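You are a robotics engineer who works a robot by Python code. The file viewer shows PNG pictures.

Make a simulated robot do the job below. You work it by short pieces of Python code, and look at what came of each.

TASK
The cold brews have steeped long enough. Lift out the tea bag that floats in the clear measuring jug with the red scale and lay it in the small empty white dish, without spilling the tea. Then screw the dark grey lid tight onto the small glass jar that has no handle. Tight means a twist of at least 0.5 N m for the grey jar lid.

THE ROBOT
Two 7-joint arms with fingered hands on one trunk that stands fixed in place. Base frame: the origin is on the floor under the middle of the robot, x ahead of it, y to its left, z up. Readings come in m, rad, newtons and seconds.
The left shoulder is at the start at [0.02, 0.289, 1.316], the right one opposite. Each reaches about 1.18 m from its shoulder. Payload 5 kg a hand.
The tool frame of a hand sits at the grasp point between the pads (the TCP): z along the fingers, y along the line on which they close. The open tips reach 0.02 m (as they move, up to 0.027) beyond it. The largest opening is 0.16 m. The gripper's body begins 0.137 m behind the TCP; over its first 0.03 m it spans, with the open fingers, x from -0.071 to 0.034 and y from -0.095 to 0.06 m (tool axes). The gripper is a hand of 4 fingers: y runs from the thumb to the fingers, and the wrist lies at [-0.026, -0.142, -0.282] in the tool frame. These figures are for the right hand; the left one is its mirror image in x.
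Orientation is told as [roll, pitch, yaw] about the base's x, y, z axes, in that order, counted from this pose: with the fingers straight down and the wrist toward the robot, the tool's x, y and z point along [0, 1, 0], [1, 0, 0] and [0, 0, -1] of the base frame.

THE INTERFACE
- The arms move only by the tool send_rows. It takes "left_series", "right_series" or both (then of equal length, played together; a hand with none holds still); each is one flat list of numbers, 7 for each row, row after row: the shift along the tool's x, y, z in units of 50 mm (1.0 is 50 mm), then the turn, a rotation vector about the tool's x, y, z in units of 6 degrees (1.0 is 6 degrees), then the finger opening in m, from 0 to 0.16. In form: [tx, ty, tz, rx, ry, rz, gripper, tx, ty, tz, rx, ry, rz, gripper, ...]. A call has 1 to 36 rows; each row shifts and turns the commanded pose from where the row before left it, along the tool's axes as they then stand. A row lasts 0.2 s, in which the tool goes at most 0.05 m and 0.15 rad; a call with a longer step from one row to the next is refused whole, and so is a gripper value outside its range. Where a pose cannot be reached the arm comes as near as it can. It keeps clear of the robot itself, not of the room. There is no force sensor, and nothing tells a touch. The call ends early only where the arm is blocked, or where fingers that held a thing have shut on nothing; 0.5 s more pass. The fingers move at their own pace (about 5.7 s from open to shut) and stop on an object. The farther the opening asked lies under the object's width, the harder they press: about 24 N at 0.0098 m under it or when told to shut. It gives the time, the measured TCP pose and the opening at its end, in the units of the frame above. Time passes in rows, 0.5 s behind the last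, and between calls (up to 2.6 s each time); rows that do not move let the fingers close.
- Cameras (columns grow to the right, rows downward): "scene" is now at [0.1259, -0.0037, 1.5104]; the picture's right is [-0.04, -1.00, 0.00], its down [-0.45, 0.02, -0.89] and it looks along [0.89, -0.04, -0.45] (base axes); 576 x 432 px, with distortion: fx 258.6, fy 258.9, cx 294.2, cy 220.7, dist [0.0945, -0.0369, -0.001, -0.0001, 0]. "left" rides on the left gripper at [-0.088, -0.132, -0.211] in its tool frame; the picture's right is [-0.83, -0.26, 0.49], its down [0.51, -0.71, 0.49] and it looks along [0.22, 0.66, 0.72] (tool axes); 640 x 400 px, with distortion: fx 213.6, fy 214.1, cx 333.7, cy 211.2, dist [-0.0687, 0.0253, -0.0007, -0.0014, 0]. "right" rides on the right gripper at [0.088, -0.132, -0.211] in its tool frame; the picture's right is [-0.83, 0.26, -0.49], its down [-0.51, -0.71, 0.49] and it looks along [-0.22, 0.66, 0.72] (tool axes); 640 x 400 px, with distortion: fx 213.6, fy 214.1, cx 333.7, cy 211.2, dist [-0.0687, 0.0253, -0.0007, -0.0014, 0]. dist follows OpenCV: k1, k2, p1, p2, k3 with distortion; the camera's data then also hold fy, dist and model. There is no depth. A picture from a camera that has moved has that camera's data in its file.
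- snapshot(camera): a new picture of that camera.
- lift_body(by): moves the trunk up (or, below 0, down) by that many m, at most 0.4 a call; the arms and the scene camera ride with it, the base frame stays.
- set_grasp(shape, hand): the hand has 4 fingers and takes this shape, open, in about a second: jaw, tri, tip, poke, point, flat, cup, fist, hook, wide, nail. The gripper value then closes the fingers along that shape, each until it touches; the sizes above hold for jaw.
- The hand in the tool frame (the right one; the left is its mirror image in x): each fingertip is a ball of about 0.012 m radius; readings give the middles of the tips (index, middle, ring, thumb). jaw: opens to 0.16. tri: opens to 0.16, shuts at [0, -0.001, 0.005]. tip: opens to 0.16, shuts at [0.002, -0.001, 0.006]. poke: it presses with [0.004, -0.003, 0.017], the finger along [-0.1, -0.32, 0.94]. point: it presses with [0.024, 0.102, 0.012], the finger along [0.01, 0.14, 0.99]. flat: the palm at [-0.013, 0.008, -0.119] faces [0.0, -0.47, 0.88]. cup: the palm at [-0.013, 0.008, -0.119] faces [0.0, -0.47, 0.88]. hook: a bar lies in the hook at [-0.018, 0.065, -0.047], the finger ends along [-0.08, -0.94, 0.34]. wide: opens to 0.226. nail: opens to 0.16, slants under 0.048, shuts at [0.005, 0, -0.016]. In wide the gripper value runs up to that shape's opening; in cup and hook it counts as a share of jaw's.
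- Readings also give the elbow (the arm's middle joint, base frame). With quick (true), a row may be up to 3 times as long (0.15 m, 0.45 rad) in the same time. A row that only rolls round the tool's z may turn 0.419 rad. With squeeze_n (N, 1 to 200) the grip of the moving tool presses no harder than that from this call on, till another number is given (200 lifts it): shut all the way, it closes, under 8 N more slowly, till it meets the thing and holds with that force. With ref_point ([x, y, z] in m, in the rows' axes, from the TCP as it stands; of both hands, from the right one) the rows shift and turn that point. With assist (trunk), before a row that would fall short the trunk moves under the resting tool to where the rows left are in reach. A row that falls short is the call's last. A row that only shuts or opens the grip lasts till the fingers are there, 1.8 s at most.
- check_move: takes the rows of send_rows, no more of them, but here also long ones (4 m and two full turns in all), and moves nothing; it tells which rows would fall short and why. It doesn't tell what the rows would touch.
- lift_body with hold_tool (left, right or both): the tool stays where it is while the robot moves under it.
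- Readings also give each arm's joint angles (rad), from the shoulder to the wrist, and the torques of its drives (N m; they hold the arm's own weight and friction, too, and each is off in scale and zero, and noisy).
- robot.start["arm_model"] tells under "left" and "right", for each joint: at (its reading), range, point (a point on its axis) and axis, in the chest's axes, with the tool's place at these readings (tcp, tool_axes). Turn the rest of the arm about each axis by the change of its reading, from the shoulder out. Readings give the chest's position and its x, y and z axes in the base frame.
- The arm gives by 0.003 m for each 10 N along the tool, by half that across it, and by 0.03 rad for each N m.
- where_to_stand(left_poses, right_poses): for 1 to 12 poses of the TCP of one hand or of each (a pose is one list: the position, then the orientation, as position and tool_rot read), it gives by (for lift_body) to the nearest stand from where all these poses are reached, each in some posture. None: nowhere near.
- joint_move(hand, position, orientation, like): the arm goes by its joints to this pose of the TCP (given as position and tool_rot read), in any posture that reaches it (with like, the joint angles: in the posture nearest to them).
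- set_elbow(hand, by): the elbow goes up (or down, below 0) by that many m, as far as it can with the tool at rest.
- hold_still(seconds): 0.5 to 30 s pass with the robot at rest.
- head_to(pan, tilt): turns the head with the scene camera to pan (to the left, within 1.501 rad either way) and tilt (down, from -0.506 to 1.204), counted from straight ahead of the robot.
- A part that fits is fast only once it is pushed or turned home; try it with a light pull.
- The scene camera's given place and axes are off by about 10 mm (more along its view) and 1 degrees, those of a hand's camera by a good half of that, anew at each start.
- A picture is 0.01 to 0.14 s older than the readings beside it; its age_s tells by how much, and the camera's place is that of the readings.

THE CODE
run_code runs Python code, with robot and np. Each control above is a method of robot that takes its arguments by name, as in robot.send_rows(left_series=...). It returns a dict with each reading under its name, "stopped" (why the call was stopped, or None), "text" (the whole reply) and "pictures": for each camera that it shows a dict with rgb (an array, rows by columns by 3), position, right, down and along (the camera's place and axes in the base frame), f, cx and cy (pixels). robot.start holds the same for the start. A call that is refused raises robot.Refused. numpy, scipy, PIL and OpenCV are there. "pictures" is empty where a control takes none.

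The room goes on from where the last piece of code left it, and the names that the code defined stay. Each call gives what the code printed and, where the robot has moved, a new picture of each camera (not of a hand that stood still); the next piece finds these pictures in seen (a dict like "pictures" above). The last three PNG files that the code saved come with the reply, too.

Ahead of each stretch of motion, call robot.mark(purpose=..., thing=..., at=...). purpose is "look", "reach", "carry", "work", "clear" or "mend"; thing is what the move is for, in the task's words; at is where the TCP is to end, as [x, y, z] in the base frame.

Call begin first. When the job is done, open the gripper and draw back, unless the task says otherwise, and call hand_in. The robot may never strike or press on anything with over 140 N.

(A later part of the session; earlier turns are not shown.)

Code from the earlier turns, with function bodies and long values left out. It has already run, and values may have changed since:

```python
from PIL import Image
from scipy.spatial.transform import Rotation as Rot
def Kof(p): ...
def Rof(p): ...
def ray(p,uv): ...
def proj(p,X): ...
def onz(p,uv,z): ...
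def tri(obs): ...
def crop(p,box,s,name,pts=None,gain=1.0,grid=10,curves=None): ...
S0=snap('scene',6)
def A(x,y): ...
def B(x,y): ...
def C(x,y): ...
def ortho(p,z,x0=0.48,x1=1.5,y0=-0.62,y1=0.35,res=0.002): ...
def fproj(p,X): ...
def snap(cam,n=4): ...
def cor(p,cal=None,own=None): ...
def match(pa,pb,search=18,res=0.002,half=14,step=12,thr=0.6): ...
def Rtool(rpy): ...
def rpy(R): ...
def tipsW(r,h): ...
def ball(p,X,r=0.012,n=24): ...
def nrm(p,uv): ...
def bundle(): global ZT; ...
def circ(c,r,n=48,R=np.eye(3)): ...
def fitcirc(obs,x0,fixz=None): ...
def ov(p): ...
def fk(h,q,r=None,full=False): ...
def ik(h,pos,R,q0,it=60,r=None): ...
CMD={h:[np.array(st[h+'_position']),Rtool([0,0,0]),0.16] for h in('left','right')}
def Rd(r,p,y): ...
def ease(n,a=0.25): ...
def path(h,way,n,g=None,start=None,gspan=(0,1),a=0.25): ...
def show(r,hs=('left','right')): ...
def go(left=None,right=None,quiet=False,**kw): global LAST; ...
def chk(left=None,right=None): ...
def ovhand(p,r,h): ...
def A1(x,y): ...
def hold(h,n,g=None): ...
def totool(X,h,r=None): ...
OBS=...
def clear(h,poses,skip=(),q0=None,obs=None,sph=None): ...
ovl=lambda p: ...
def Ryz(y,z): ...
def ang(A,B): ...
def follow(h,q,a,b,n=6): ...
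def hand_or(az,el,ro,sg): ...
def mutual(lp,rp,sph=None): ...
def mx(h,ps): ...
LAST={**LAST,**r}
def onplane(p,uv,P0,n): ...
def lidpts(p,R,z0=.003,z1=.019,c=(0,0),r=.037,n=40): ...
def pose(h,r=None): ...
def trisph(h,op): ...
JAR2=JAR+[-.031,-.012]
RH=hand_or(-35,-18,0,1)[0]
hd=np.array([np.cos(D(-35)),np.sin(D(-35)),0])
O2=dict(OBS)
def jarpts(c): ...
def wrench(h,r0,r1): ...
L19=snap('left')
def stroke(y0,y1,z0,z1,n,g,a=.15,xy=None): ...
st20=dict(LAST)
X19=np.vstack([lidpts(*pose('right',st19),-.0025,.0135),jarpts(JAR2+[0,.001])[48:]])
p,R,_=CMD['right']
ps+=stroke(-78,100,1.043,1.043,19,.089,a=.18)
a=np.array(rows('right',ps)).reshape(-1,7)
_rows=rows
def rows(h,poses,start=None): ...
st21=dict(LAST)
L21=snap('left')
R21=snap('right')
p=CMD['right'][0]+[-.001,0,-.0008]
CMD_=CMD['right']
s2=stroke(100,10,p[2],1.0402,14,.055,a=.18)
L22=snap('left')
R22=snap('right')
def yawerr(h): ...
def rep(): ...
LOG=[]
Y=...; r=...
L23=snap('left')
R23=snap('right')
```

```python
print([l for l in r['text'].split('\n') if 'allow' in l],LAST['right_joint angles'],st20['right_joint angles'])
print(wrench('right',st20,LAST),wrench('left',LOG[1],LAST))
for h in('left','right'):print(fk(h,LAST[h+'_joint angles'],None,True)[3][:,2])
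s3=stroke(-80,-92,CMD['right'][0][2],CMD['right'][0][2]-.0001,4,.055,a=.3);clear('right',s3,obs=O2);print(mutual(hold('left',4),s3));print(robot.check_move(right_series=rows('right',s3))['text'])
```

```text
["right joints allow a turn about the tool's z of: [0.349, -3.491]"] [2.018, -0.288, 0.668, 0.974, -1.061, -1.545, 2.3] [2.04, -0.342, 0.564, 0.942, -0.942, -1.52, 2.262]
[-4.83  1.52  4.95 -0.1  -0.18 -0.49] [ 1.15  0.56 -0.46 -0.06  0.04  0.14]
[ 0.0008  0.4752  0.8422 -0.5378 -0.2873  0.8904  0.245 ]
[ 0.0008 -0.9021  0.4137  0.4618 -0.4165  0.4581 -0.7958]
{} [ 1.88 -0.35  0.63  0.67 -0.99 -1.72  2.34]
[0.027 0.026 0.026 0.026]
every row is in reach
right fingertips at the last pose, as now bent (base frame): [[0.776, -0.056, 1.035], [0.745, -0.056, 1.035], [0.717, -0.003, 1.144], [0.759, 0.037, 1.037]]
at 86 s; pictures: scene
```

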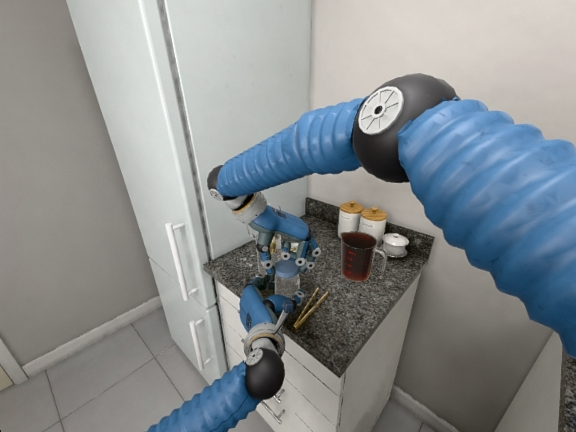

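```python
st23=dict(LAST)
r=go(right=s3,quiet=True,squeeze_n=22);rep();LOG.append(dict(LAST))
print(wrench('right',st20,LAST),wrench('left',LOG[1],LAST),LAST['right_joint angles'])
L24=snap('left');R24=snap('right')
crop(L24,(320,160,440,280),8,'a.png',gain=1.1,pts=fproj(cor(L19),X19))
crop(R24,(260,210,380,320),8,'b.png',gain=1.3)
```

```text
yaw -92.0 errR 0.0237 errL -0.0229 pos [0.7607, -0.0079, 1.0407] tauR [53.47, 8.63, 2.94, -16.98, -2.55, -2.13, 0.99] tauL [25.02, -7.84, 11.33, 27.45, -4.44, -1.04, -0.3]
   tipsR [[0.016, 0.0444, 0.0054], [-0.0149, 0.044, 0.0063], [-0.0031, -0.0471, 0.0039]] tipsL [[-0.0159, 0.0459, 0.0064], [0.0157, 0.0476, 0.0071], [0.0011, -0.047, 0.0036]] wL [-3.17  0.65 -0.97 -0.17  0.03  0.34] qL [0.499, 0.298, 2.138, 1.869, -0.595, 1.246, -0.595]
[-2.26 -0.75  2.35 -0.16 -0.16 -0.9 ] [-1.96  1.41 -0.47 -0.17  0.08  0.23] [1.936, -0.34, 0.639, 0.771, -0.981, -1.689, 2.368]
at 87 s; pictures: scene, right, a.png, b.png
```

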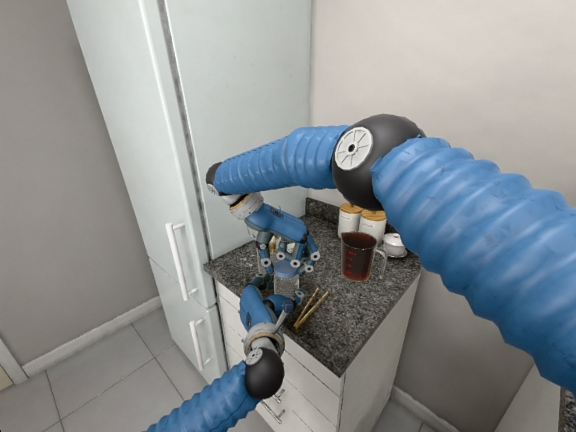

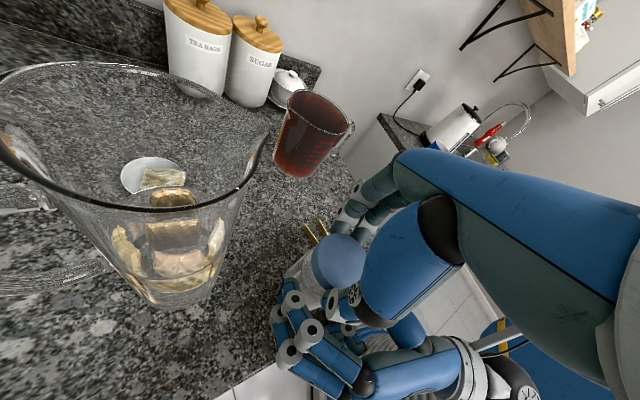

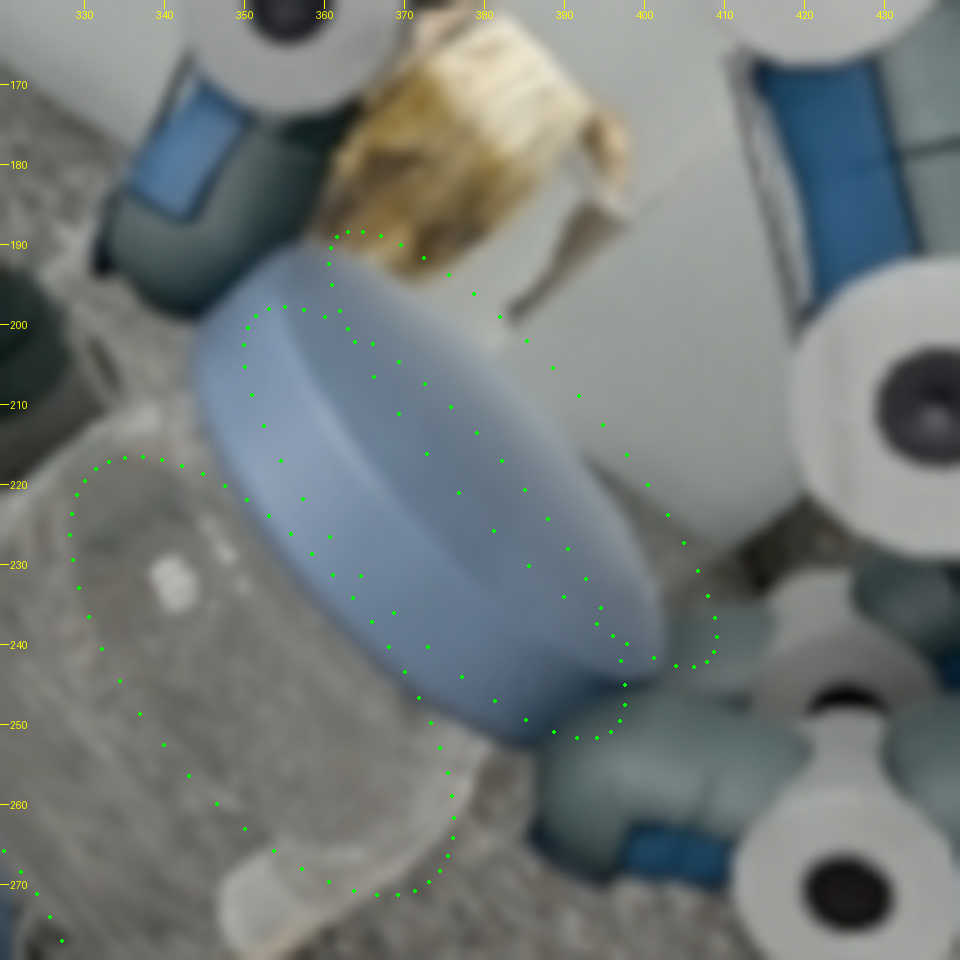

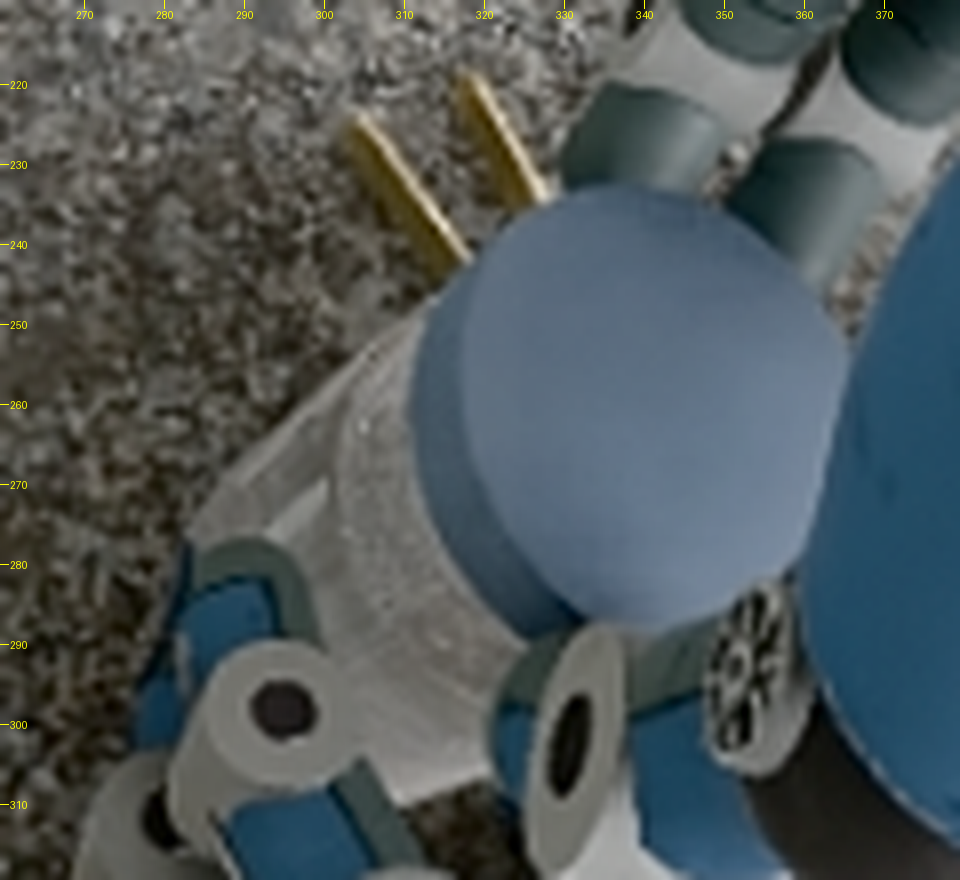

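```python
st24=dict(LAST)
robot.mark(purpose='clear',thing='dark grey lid, tight on the jar',at=[.66,-.14,1.19])
r=go(right=hold('right',1,.092),quiet=True);rep();st25=dict(LAST)
R25=snap('right');L25=snap('left')
for h,a,b in(('right',R24,R25),('left',L24,L25)):
    print(h,'spring-back',Rot.from_matrix(Rtool(LAST[h+'_tool_rot'])@Rtool(st24[h+'_tool_rot']).T).as_rotvec(),Rot.from_matrix(Rof(b)@Rof(a).T).as_rotvec(),wrench(h,LAST,st24),np.array(st24[h+'_joint torques'])-LAST[h+'_joint torques'])
crop(L25,(300,160,440,300),8,'a.png',gain=1.1,pts=fproj(cor(L19),X19))
```

```text
yaw -92.0 errR -0.0033 errL -0.0019 pos [0.7613, -0.0116, 1.0418] tauR [56.71, 7.94, 3.91, -16.53, -2.86, -2.27, 0.16] tauL [24.76, -10.42, 10.93, 27.82, -4.21, -1.54, -0.36]
   tipsR [[0.0149, 0.0586, 0.0059], [-0.0154, 0.0576, 0.0068], [-0.0002, -0.0604, 0.0039]] tipsL [[-0.0153, 0.0452, 0.0056], [0.0165, 0.0457, 0.0065], [-0.0006, -0.0488, 0.0037]] wL [-2.38 -2.21 -1.   -0.12  0.06  0.61] qL [0.497, 0.284, 2.135, 1.862, -0.618, 1.271, -0.593]
right spring-back [ 0.0019 -0.003  -0.027 ] [ 0.0011 -0.0007 -0.028 ] [ 1.68 -0.48 -3.92 -0.02  0.   -0.99] [-3.24  0.69 -0.97 -0.45  0.31  0.14  0.83]
left spring-back [ 0.0055 -0.0027  0.021 ] [ 0.0088 -0.0062  0.0233] [-0.81  2.85  0.04 -0.06 -0.04 -0.28] [ 0.26  2.58  0.4  -0.37 -0.23  0.5   0.06]
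at 90 s; pictures: scene, right, a.png
```

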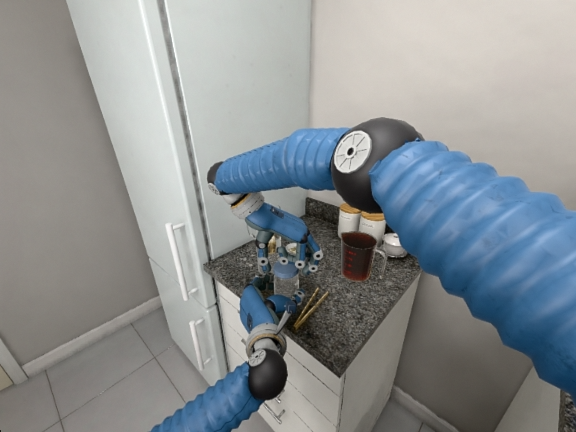

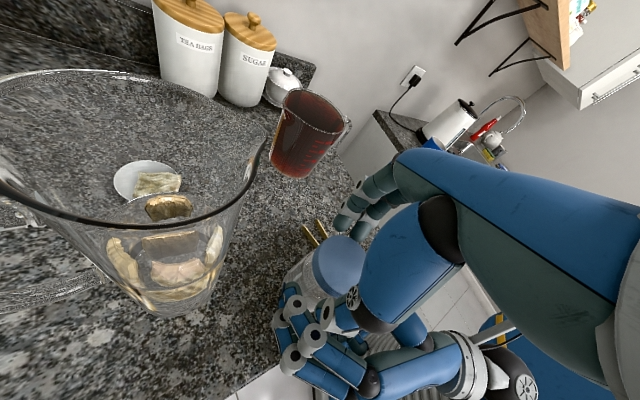

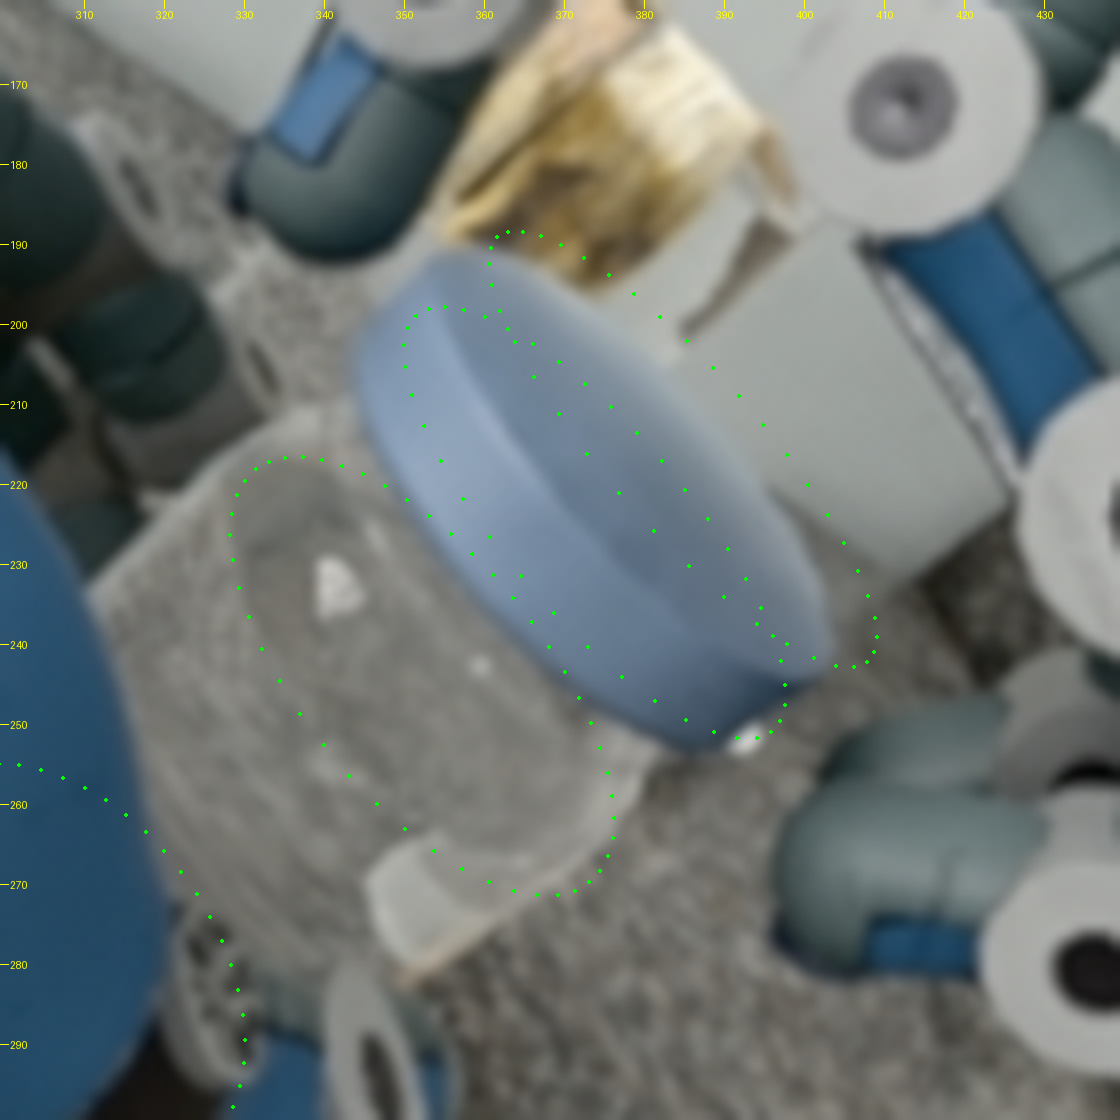

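```python
p=CMD['right'][0]
rp=path('right',[(p+[-.003,-.002,.05],Rd(0,0,-90)),(p+[-.03,-.035,.11],Rd(0,0,-76)),([.66,-.14,1.2],Rd(0,0,-50))],16,.10)
pl=CMD['left'][0]
lp=hold('left',7,.11);lp+=path('left',[(pl-hd*.07+[0,0,.012],RH),(pl-hd*.15+[0,0,.04],RH)],11,.11,start=lp[-1])
rp+=[rp[-1]]*(len(lp)-len(rp))
O3=dict(OBS);O3['jar']=(.761,-.011,.039,.91,1.045)
clear('right',rp,obs=O3);clear('left',lp,obs=O3);print(mutual(lp,rp).min(),mx('right',rp))
r=go(lp,rp)
S26=snap('scene');L26=snap('left');R26=snap('right')
X=np.vstack([circ([.761,-.0115,1.044],.037),circ([.761,-.0115,1.028],.037),circ([.761,-.0115,.912],.038)])
a=crop(S0,(230,195,420,335),5,'a.png',gain=1.2);b=crop(S26,(230,195,420,335),5,'a.png',gain=1.2)
Image.fromarray(np.vstack([np.array(a),np.array(b)])).save('a.png')
crop(L26,(320,190,500,370),6,'b.png',gain=1.1,pts=fproj(cor(L26),X))
crop(R26,(40,60,340,300),4,'c.png',gain=1.1,pts=fproj(cor(R26),X))
```

```text
{'jar': (0.011, 0, 26)} [ 2.52  0.15  0.74  1.76 -1.25 -1.28  2.05]
{'jar': (0.012, 7, 26), 'pitcher': (0.056, 0, 15), 'top': (0.014, 0, 24)} [ 0.34  0.52  2.16  2.26 -0.62  1.4  -0.63]
0.029 (np.float64(0.02129056645100122), np.float64(0.07330295404415943))
t 94.2 stopped None chest [0.0086, 0.0019, 1.3152]
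left [0.6344 0.0781 1.0044] [-72.    0.   54.9] open 0.1105 err mm [-2.7 -2.2  1.7] rot err [-0.0002 -0.0003 -0.0009]
  tips [[-0.0149, 0.0663, 0.0074], [0.0161, 0.0672, 0.0062], [0.0448, -0.0109, -0.0869], [-0.0008, -0.0694, 0.0045]] 
  q [0.337, 0.515, 2.149, 2.278, -0.628, 1.414, -0.639] tau [17.53, 0.8, 10.7, 25.3, -4.42, -1.65, -0.62] elbow [0.1709, 0.4853, 0.9435]
right [ 0.6571 -0.14    1.2014] [ -0.1   0.2 -50. ] open 0.0977 err mm [-2.9 -0.   1.4] rot err [ 0.001   0.0035 -0.0003]
  tips [[0.0143, 0.0615, 0.0059], [-0.0157, 0.0612, 0.0065], [-0.0449, -0.0111, -0.0871], [0.0005, -0.0635, 0.0045]] 
  q [2.522, 0.166, 0.764, 1.782, -1.262, -1.3, 2.066] tau [42.25, 4.24, 10.9, -17.3, -3.33, -1.23, 0.16] elbow [0.2975, -0.3387, 1.6616]
at 94 s; pictures: scene, right, left, a.png, b.png, c.png
```

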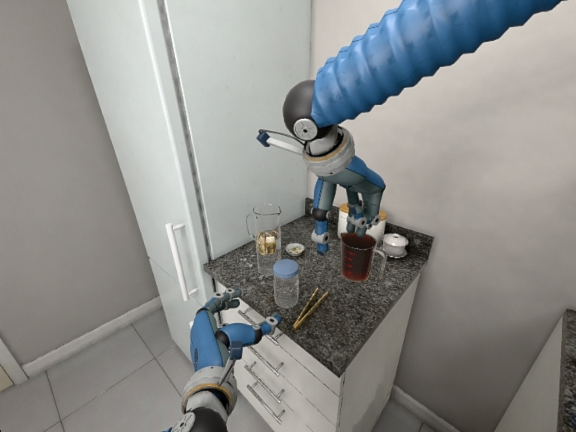

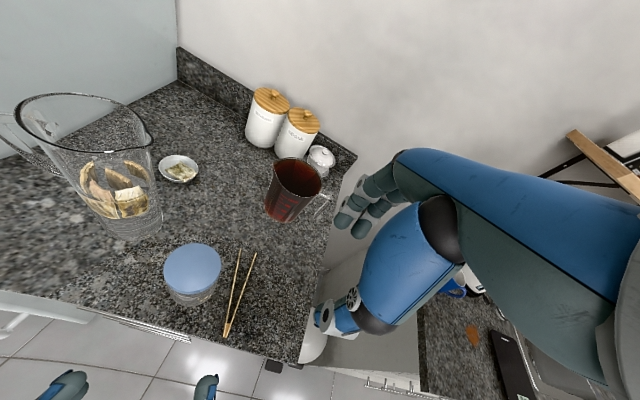

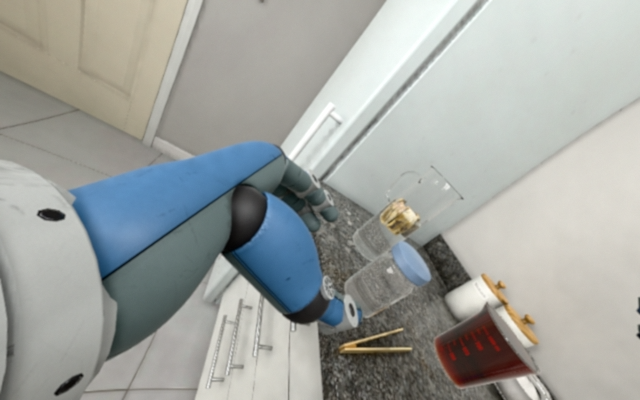

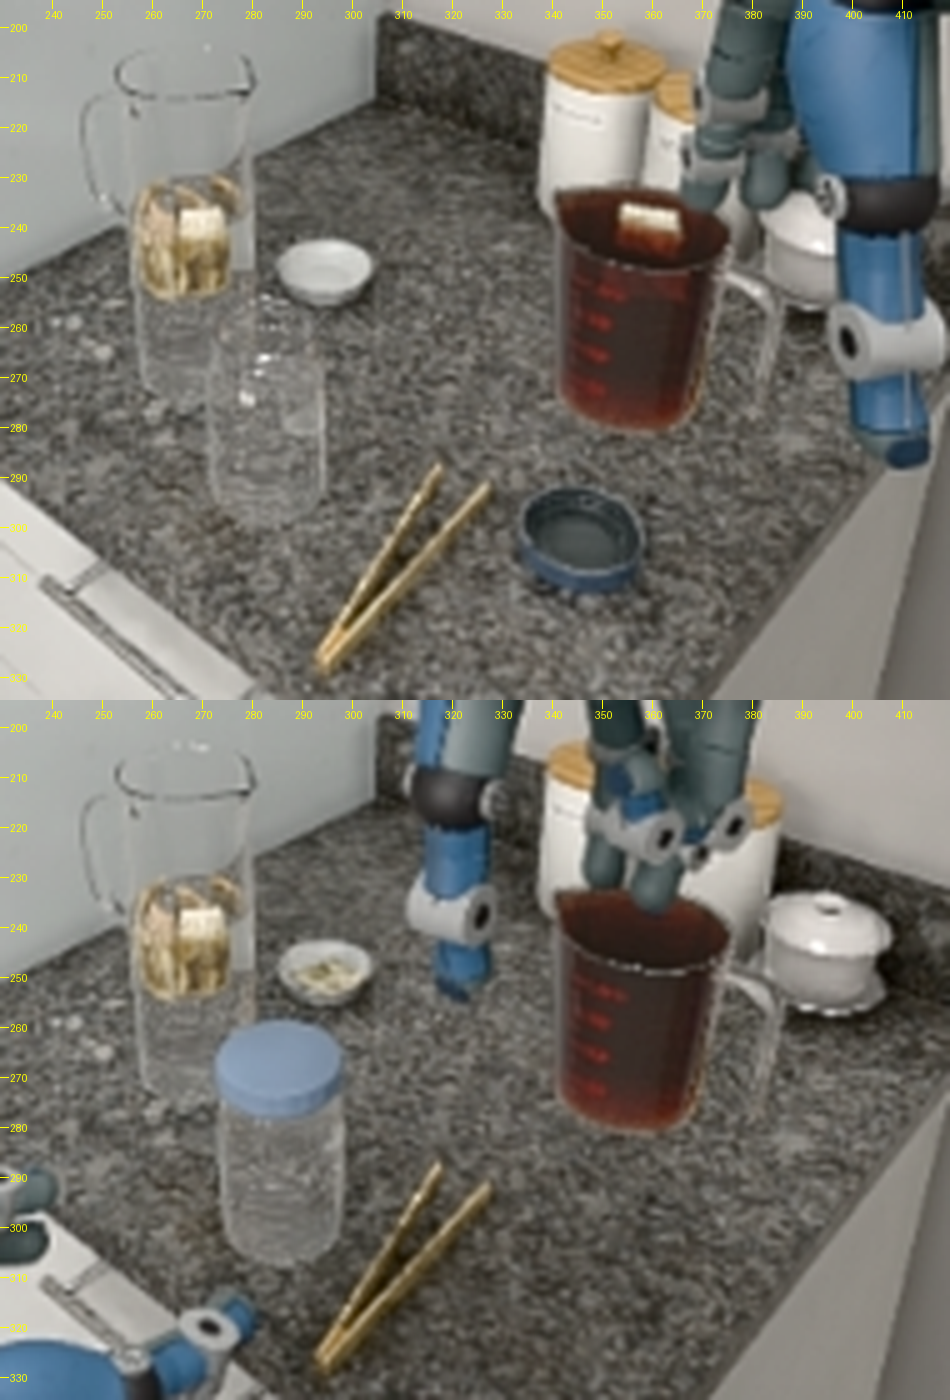

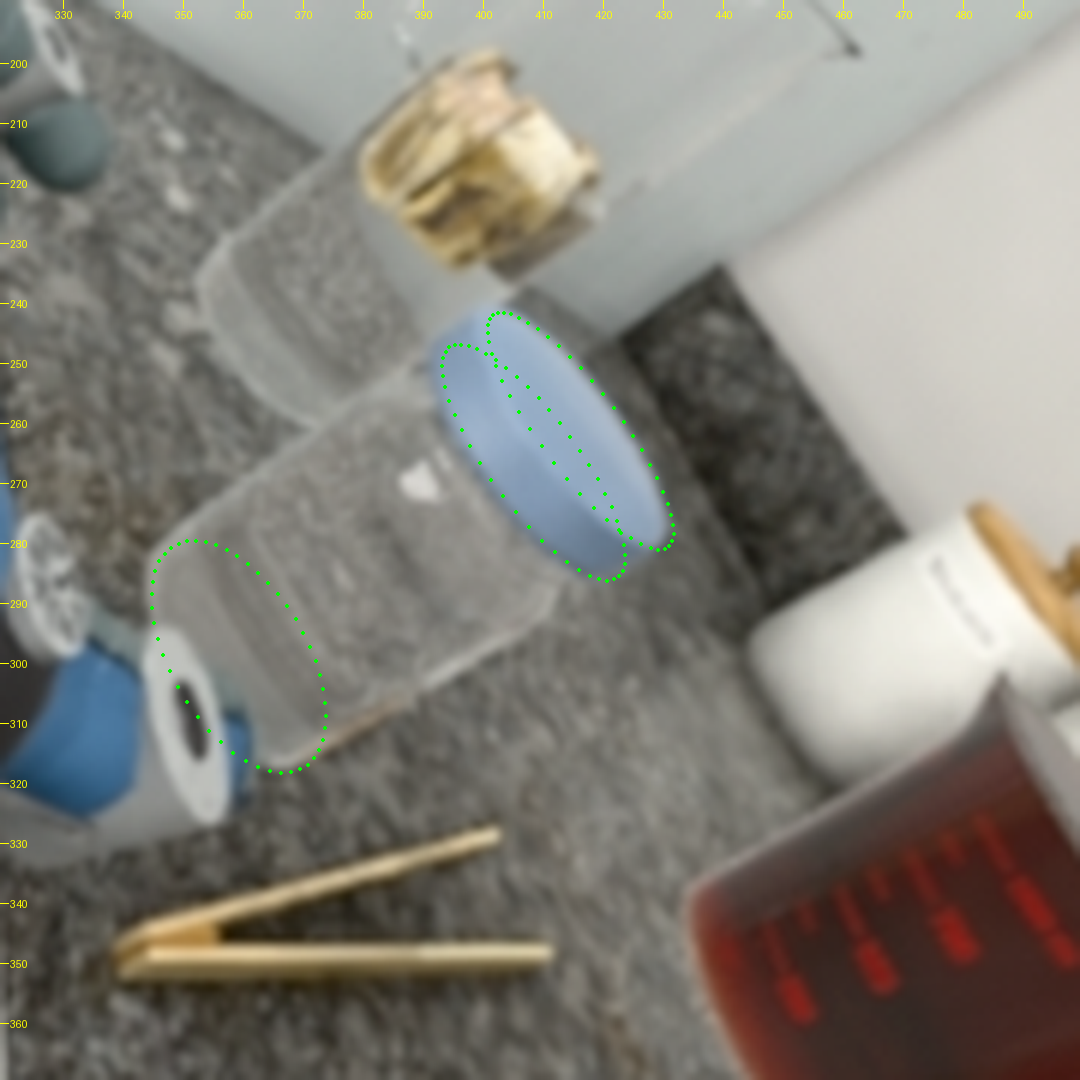

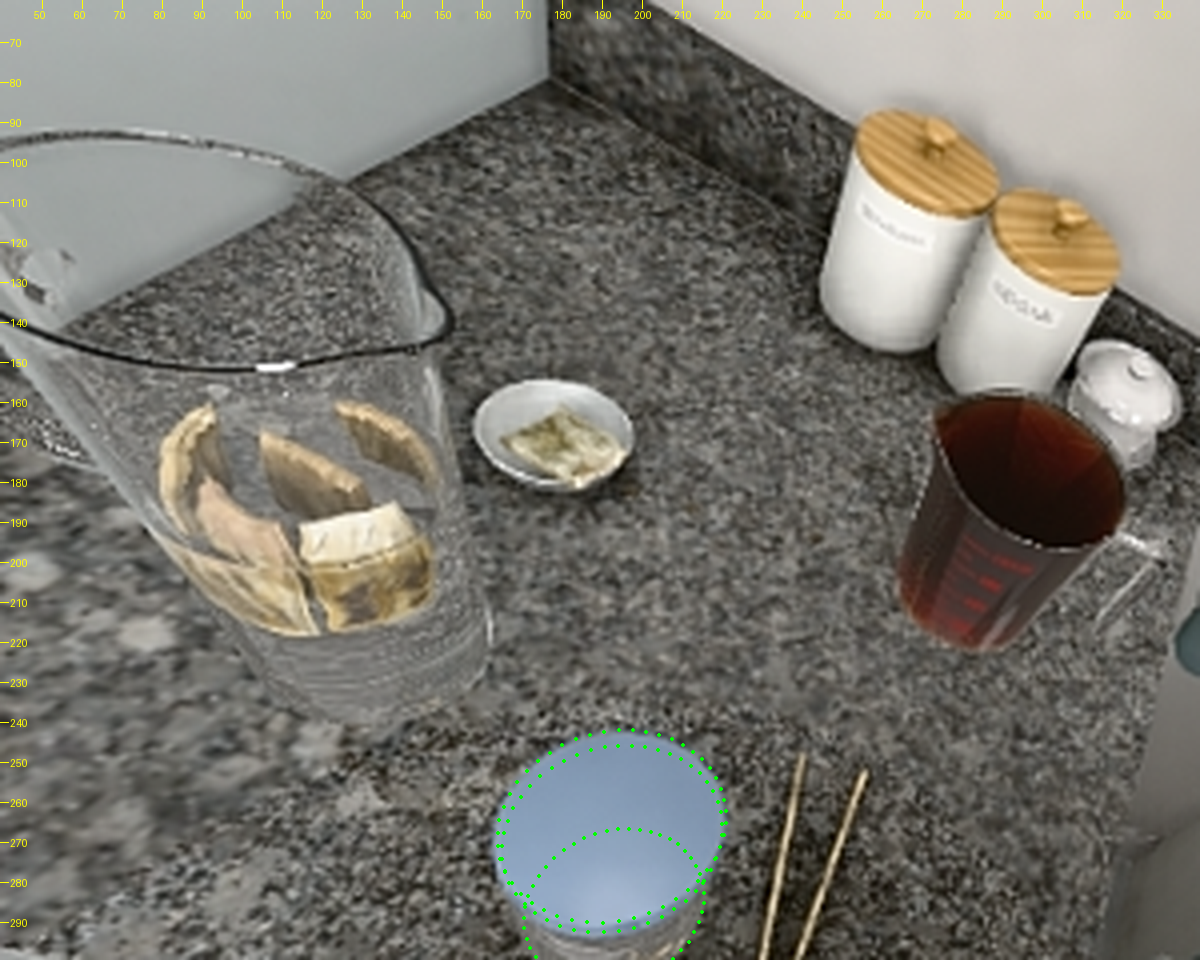

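Request:
hand_in()

```text
Handed in.
```

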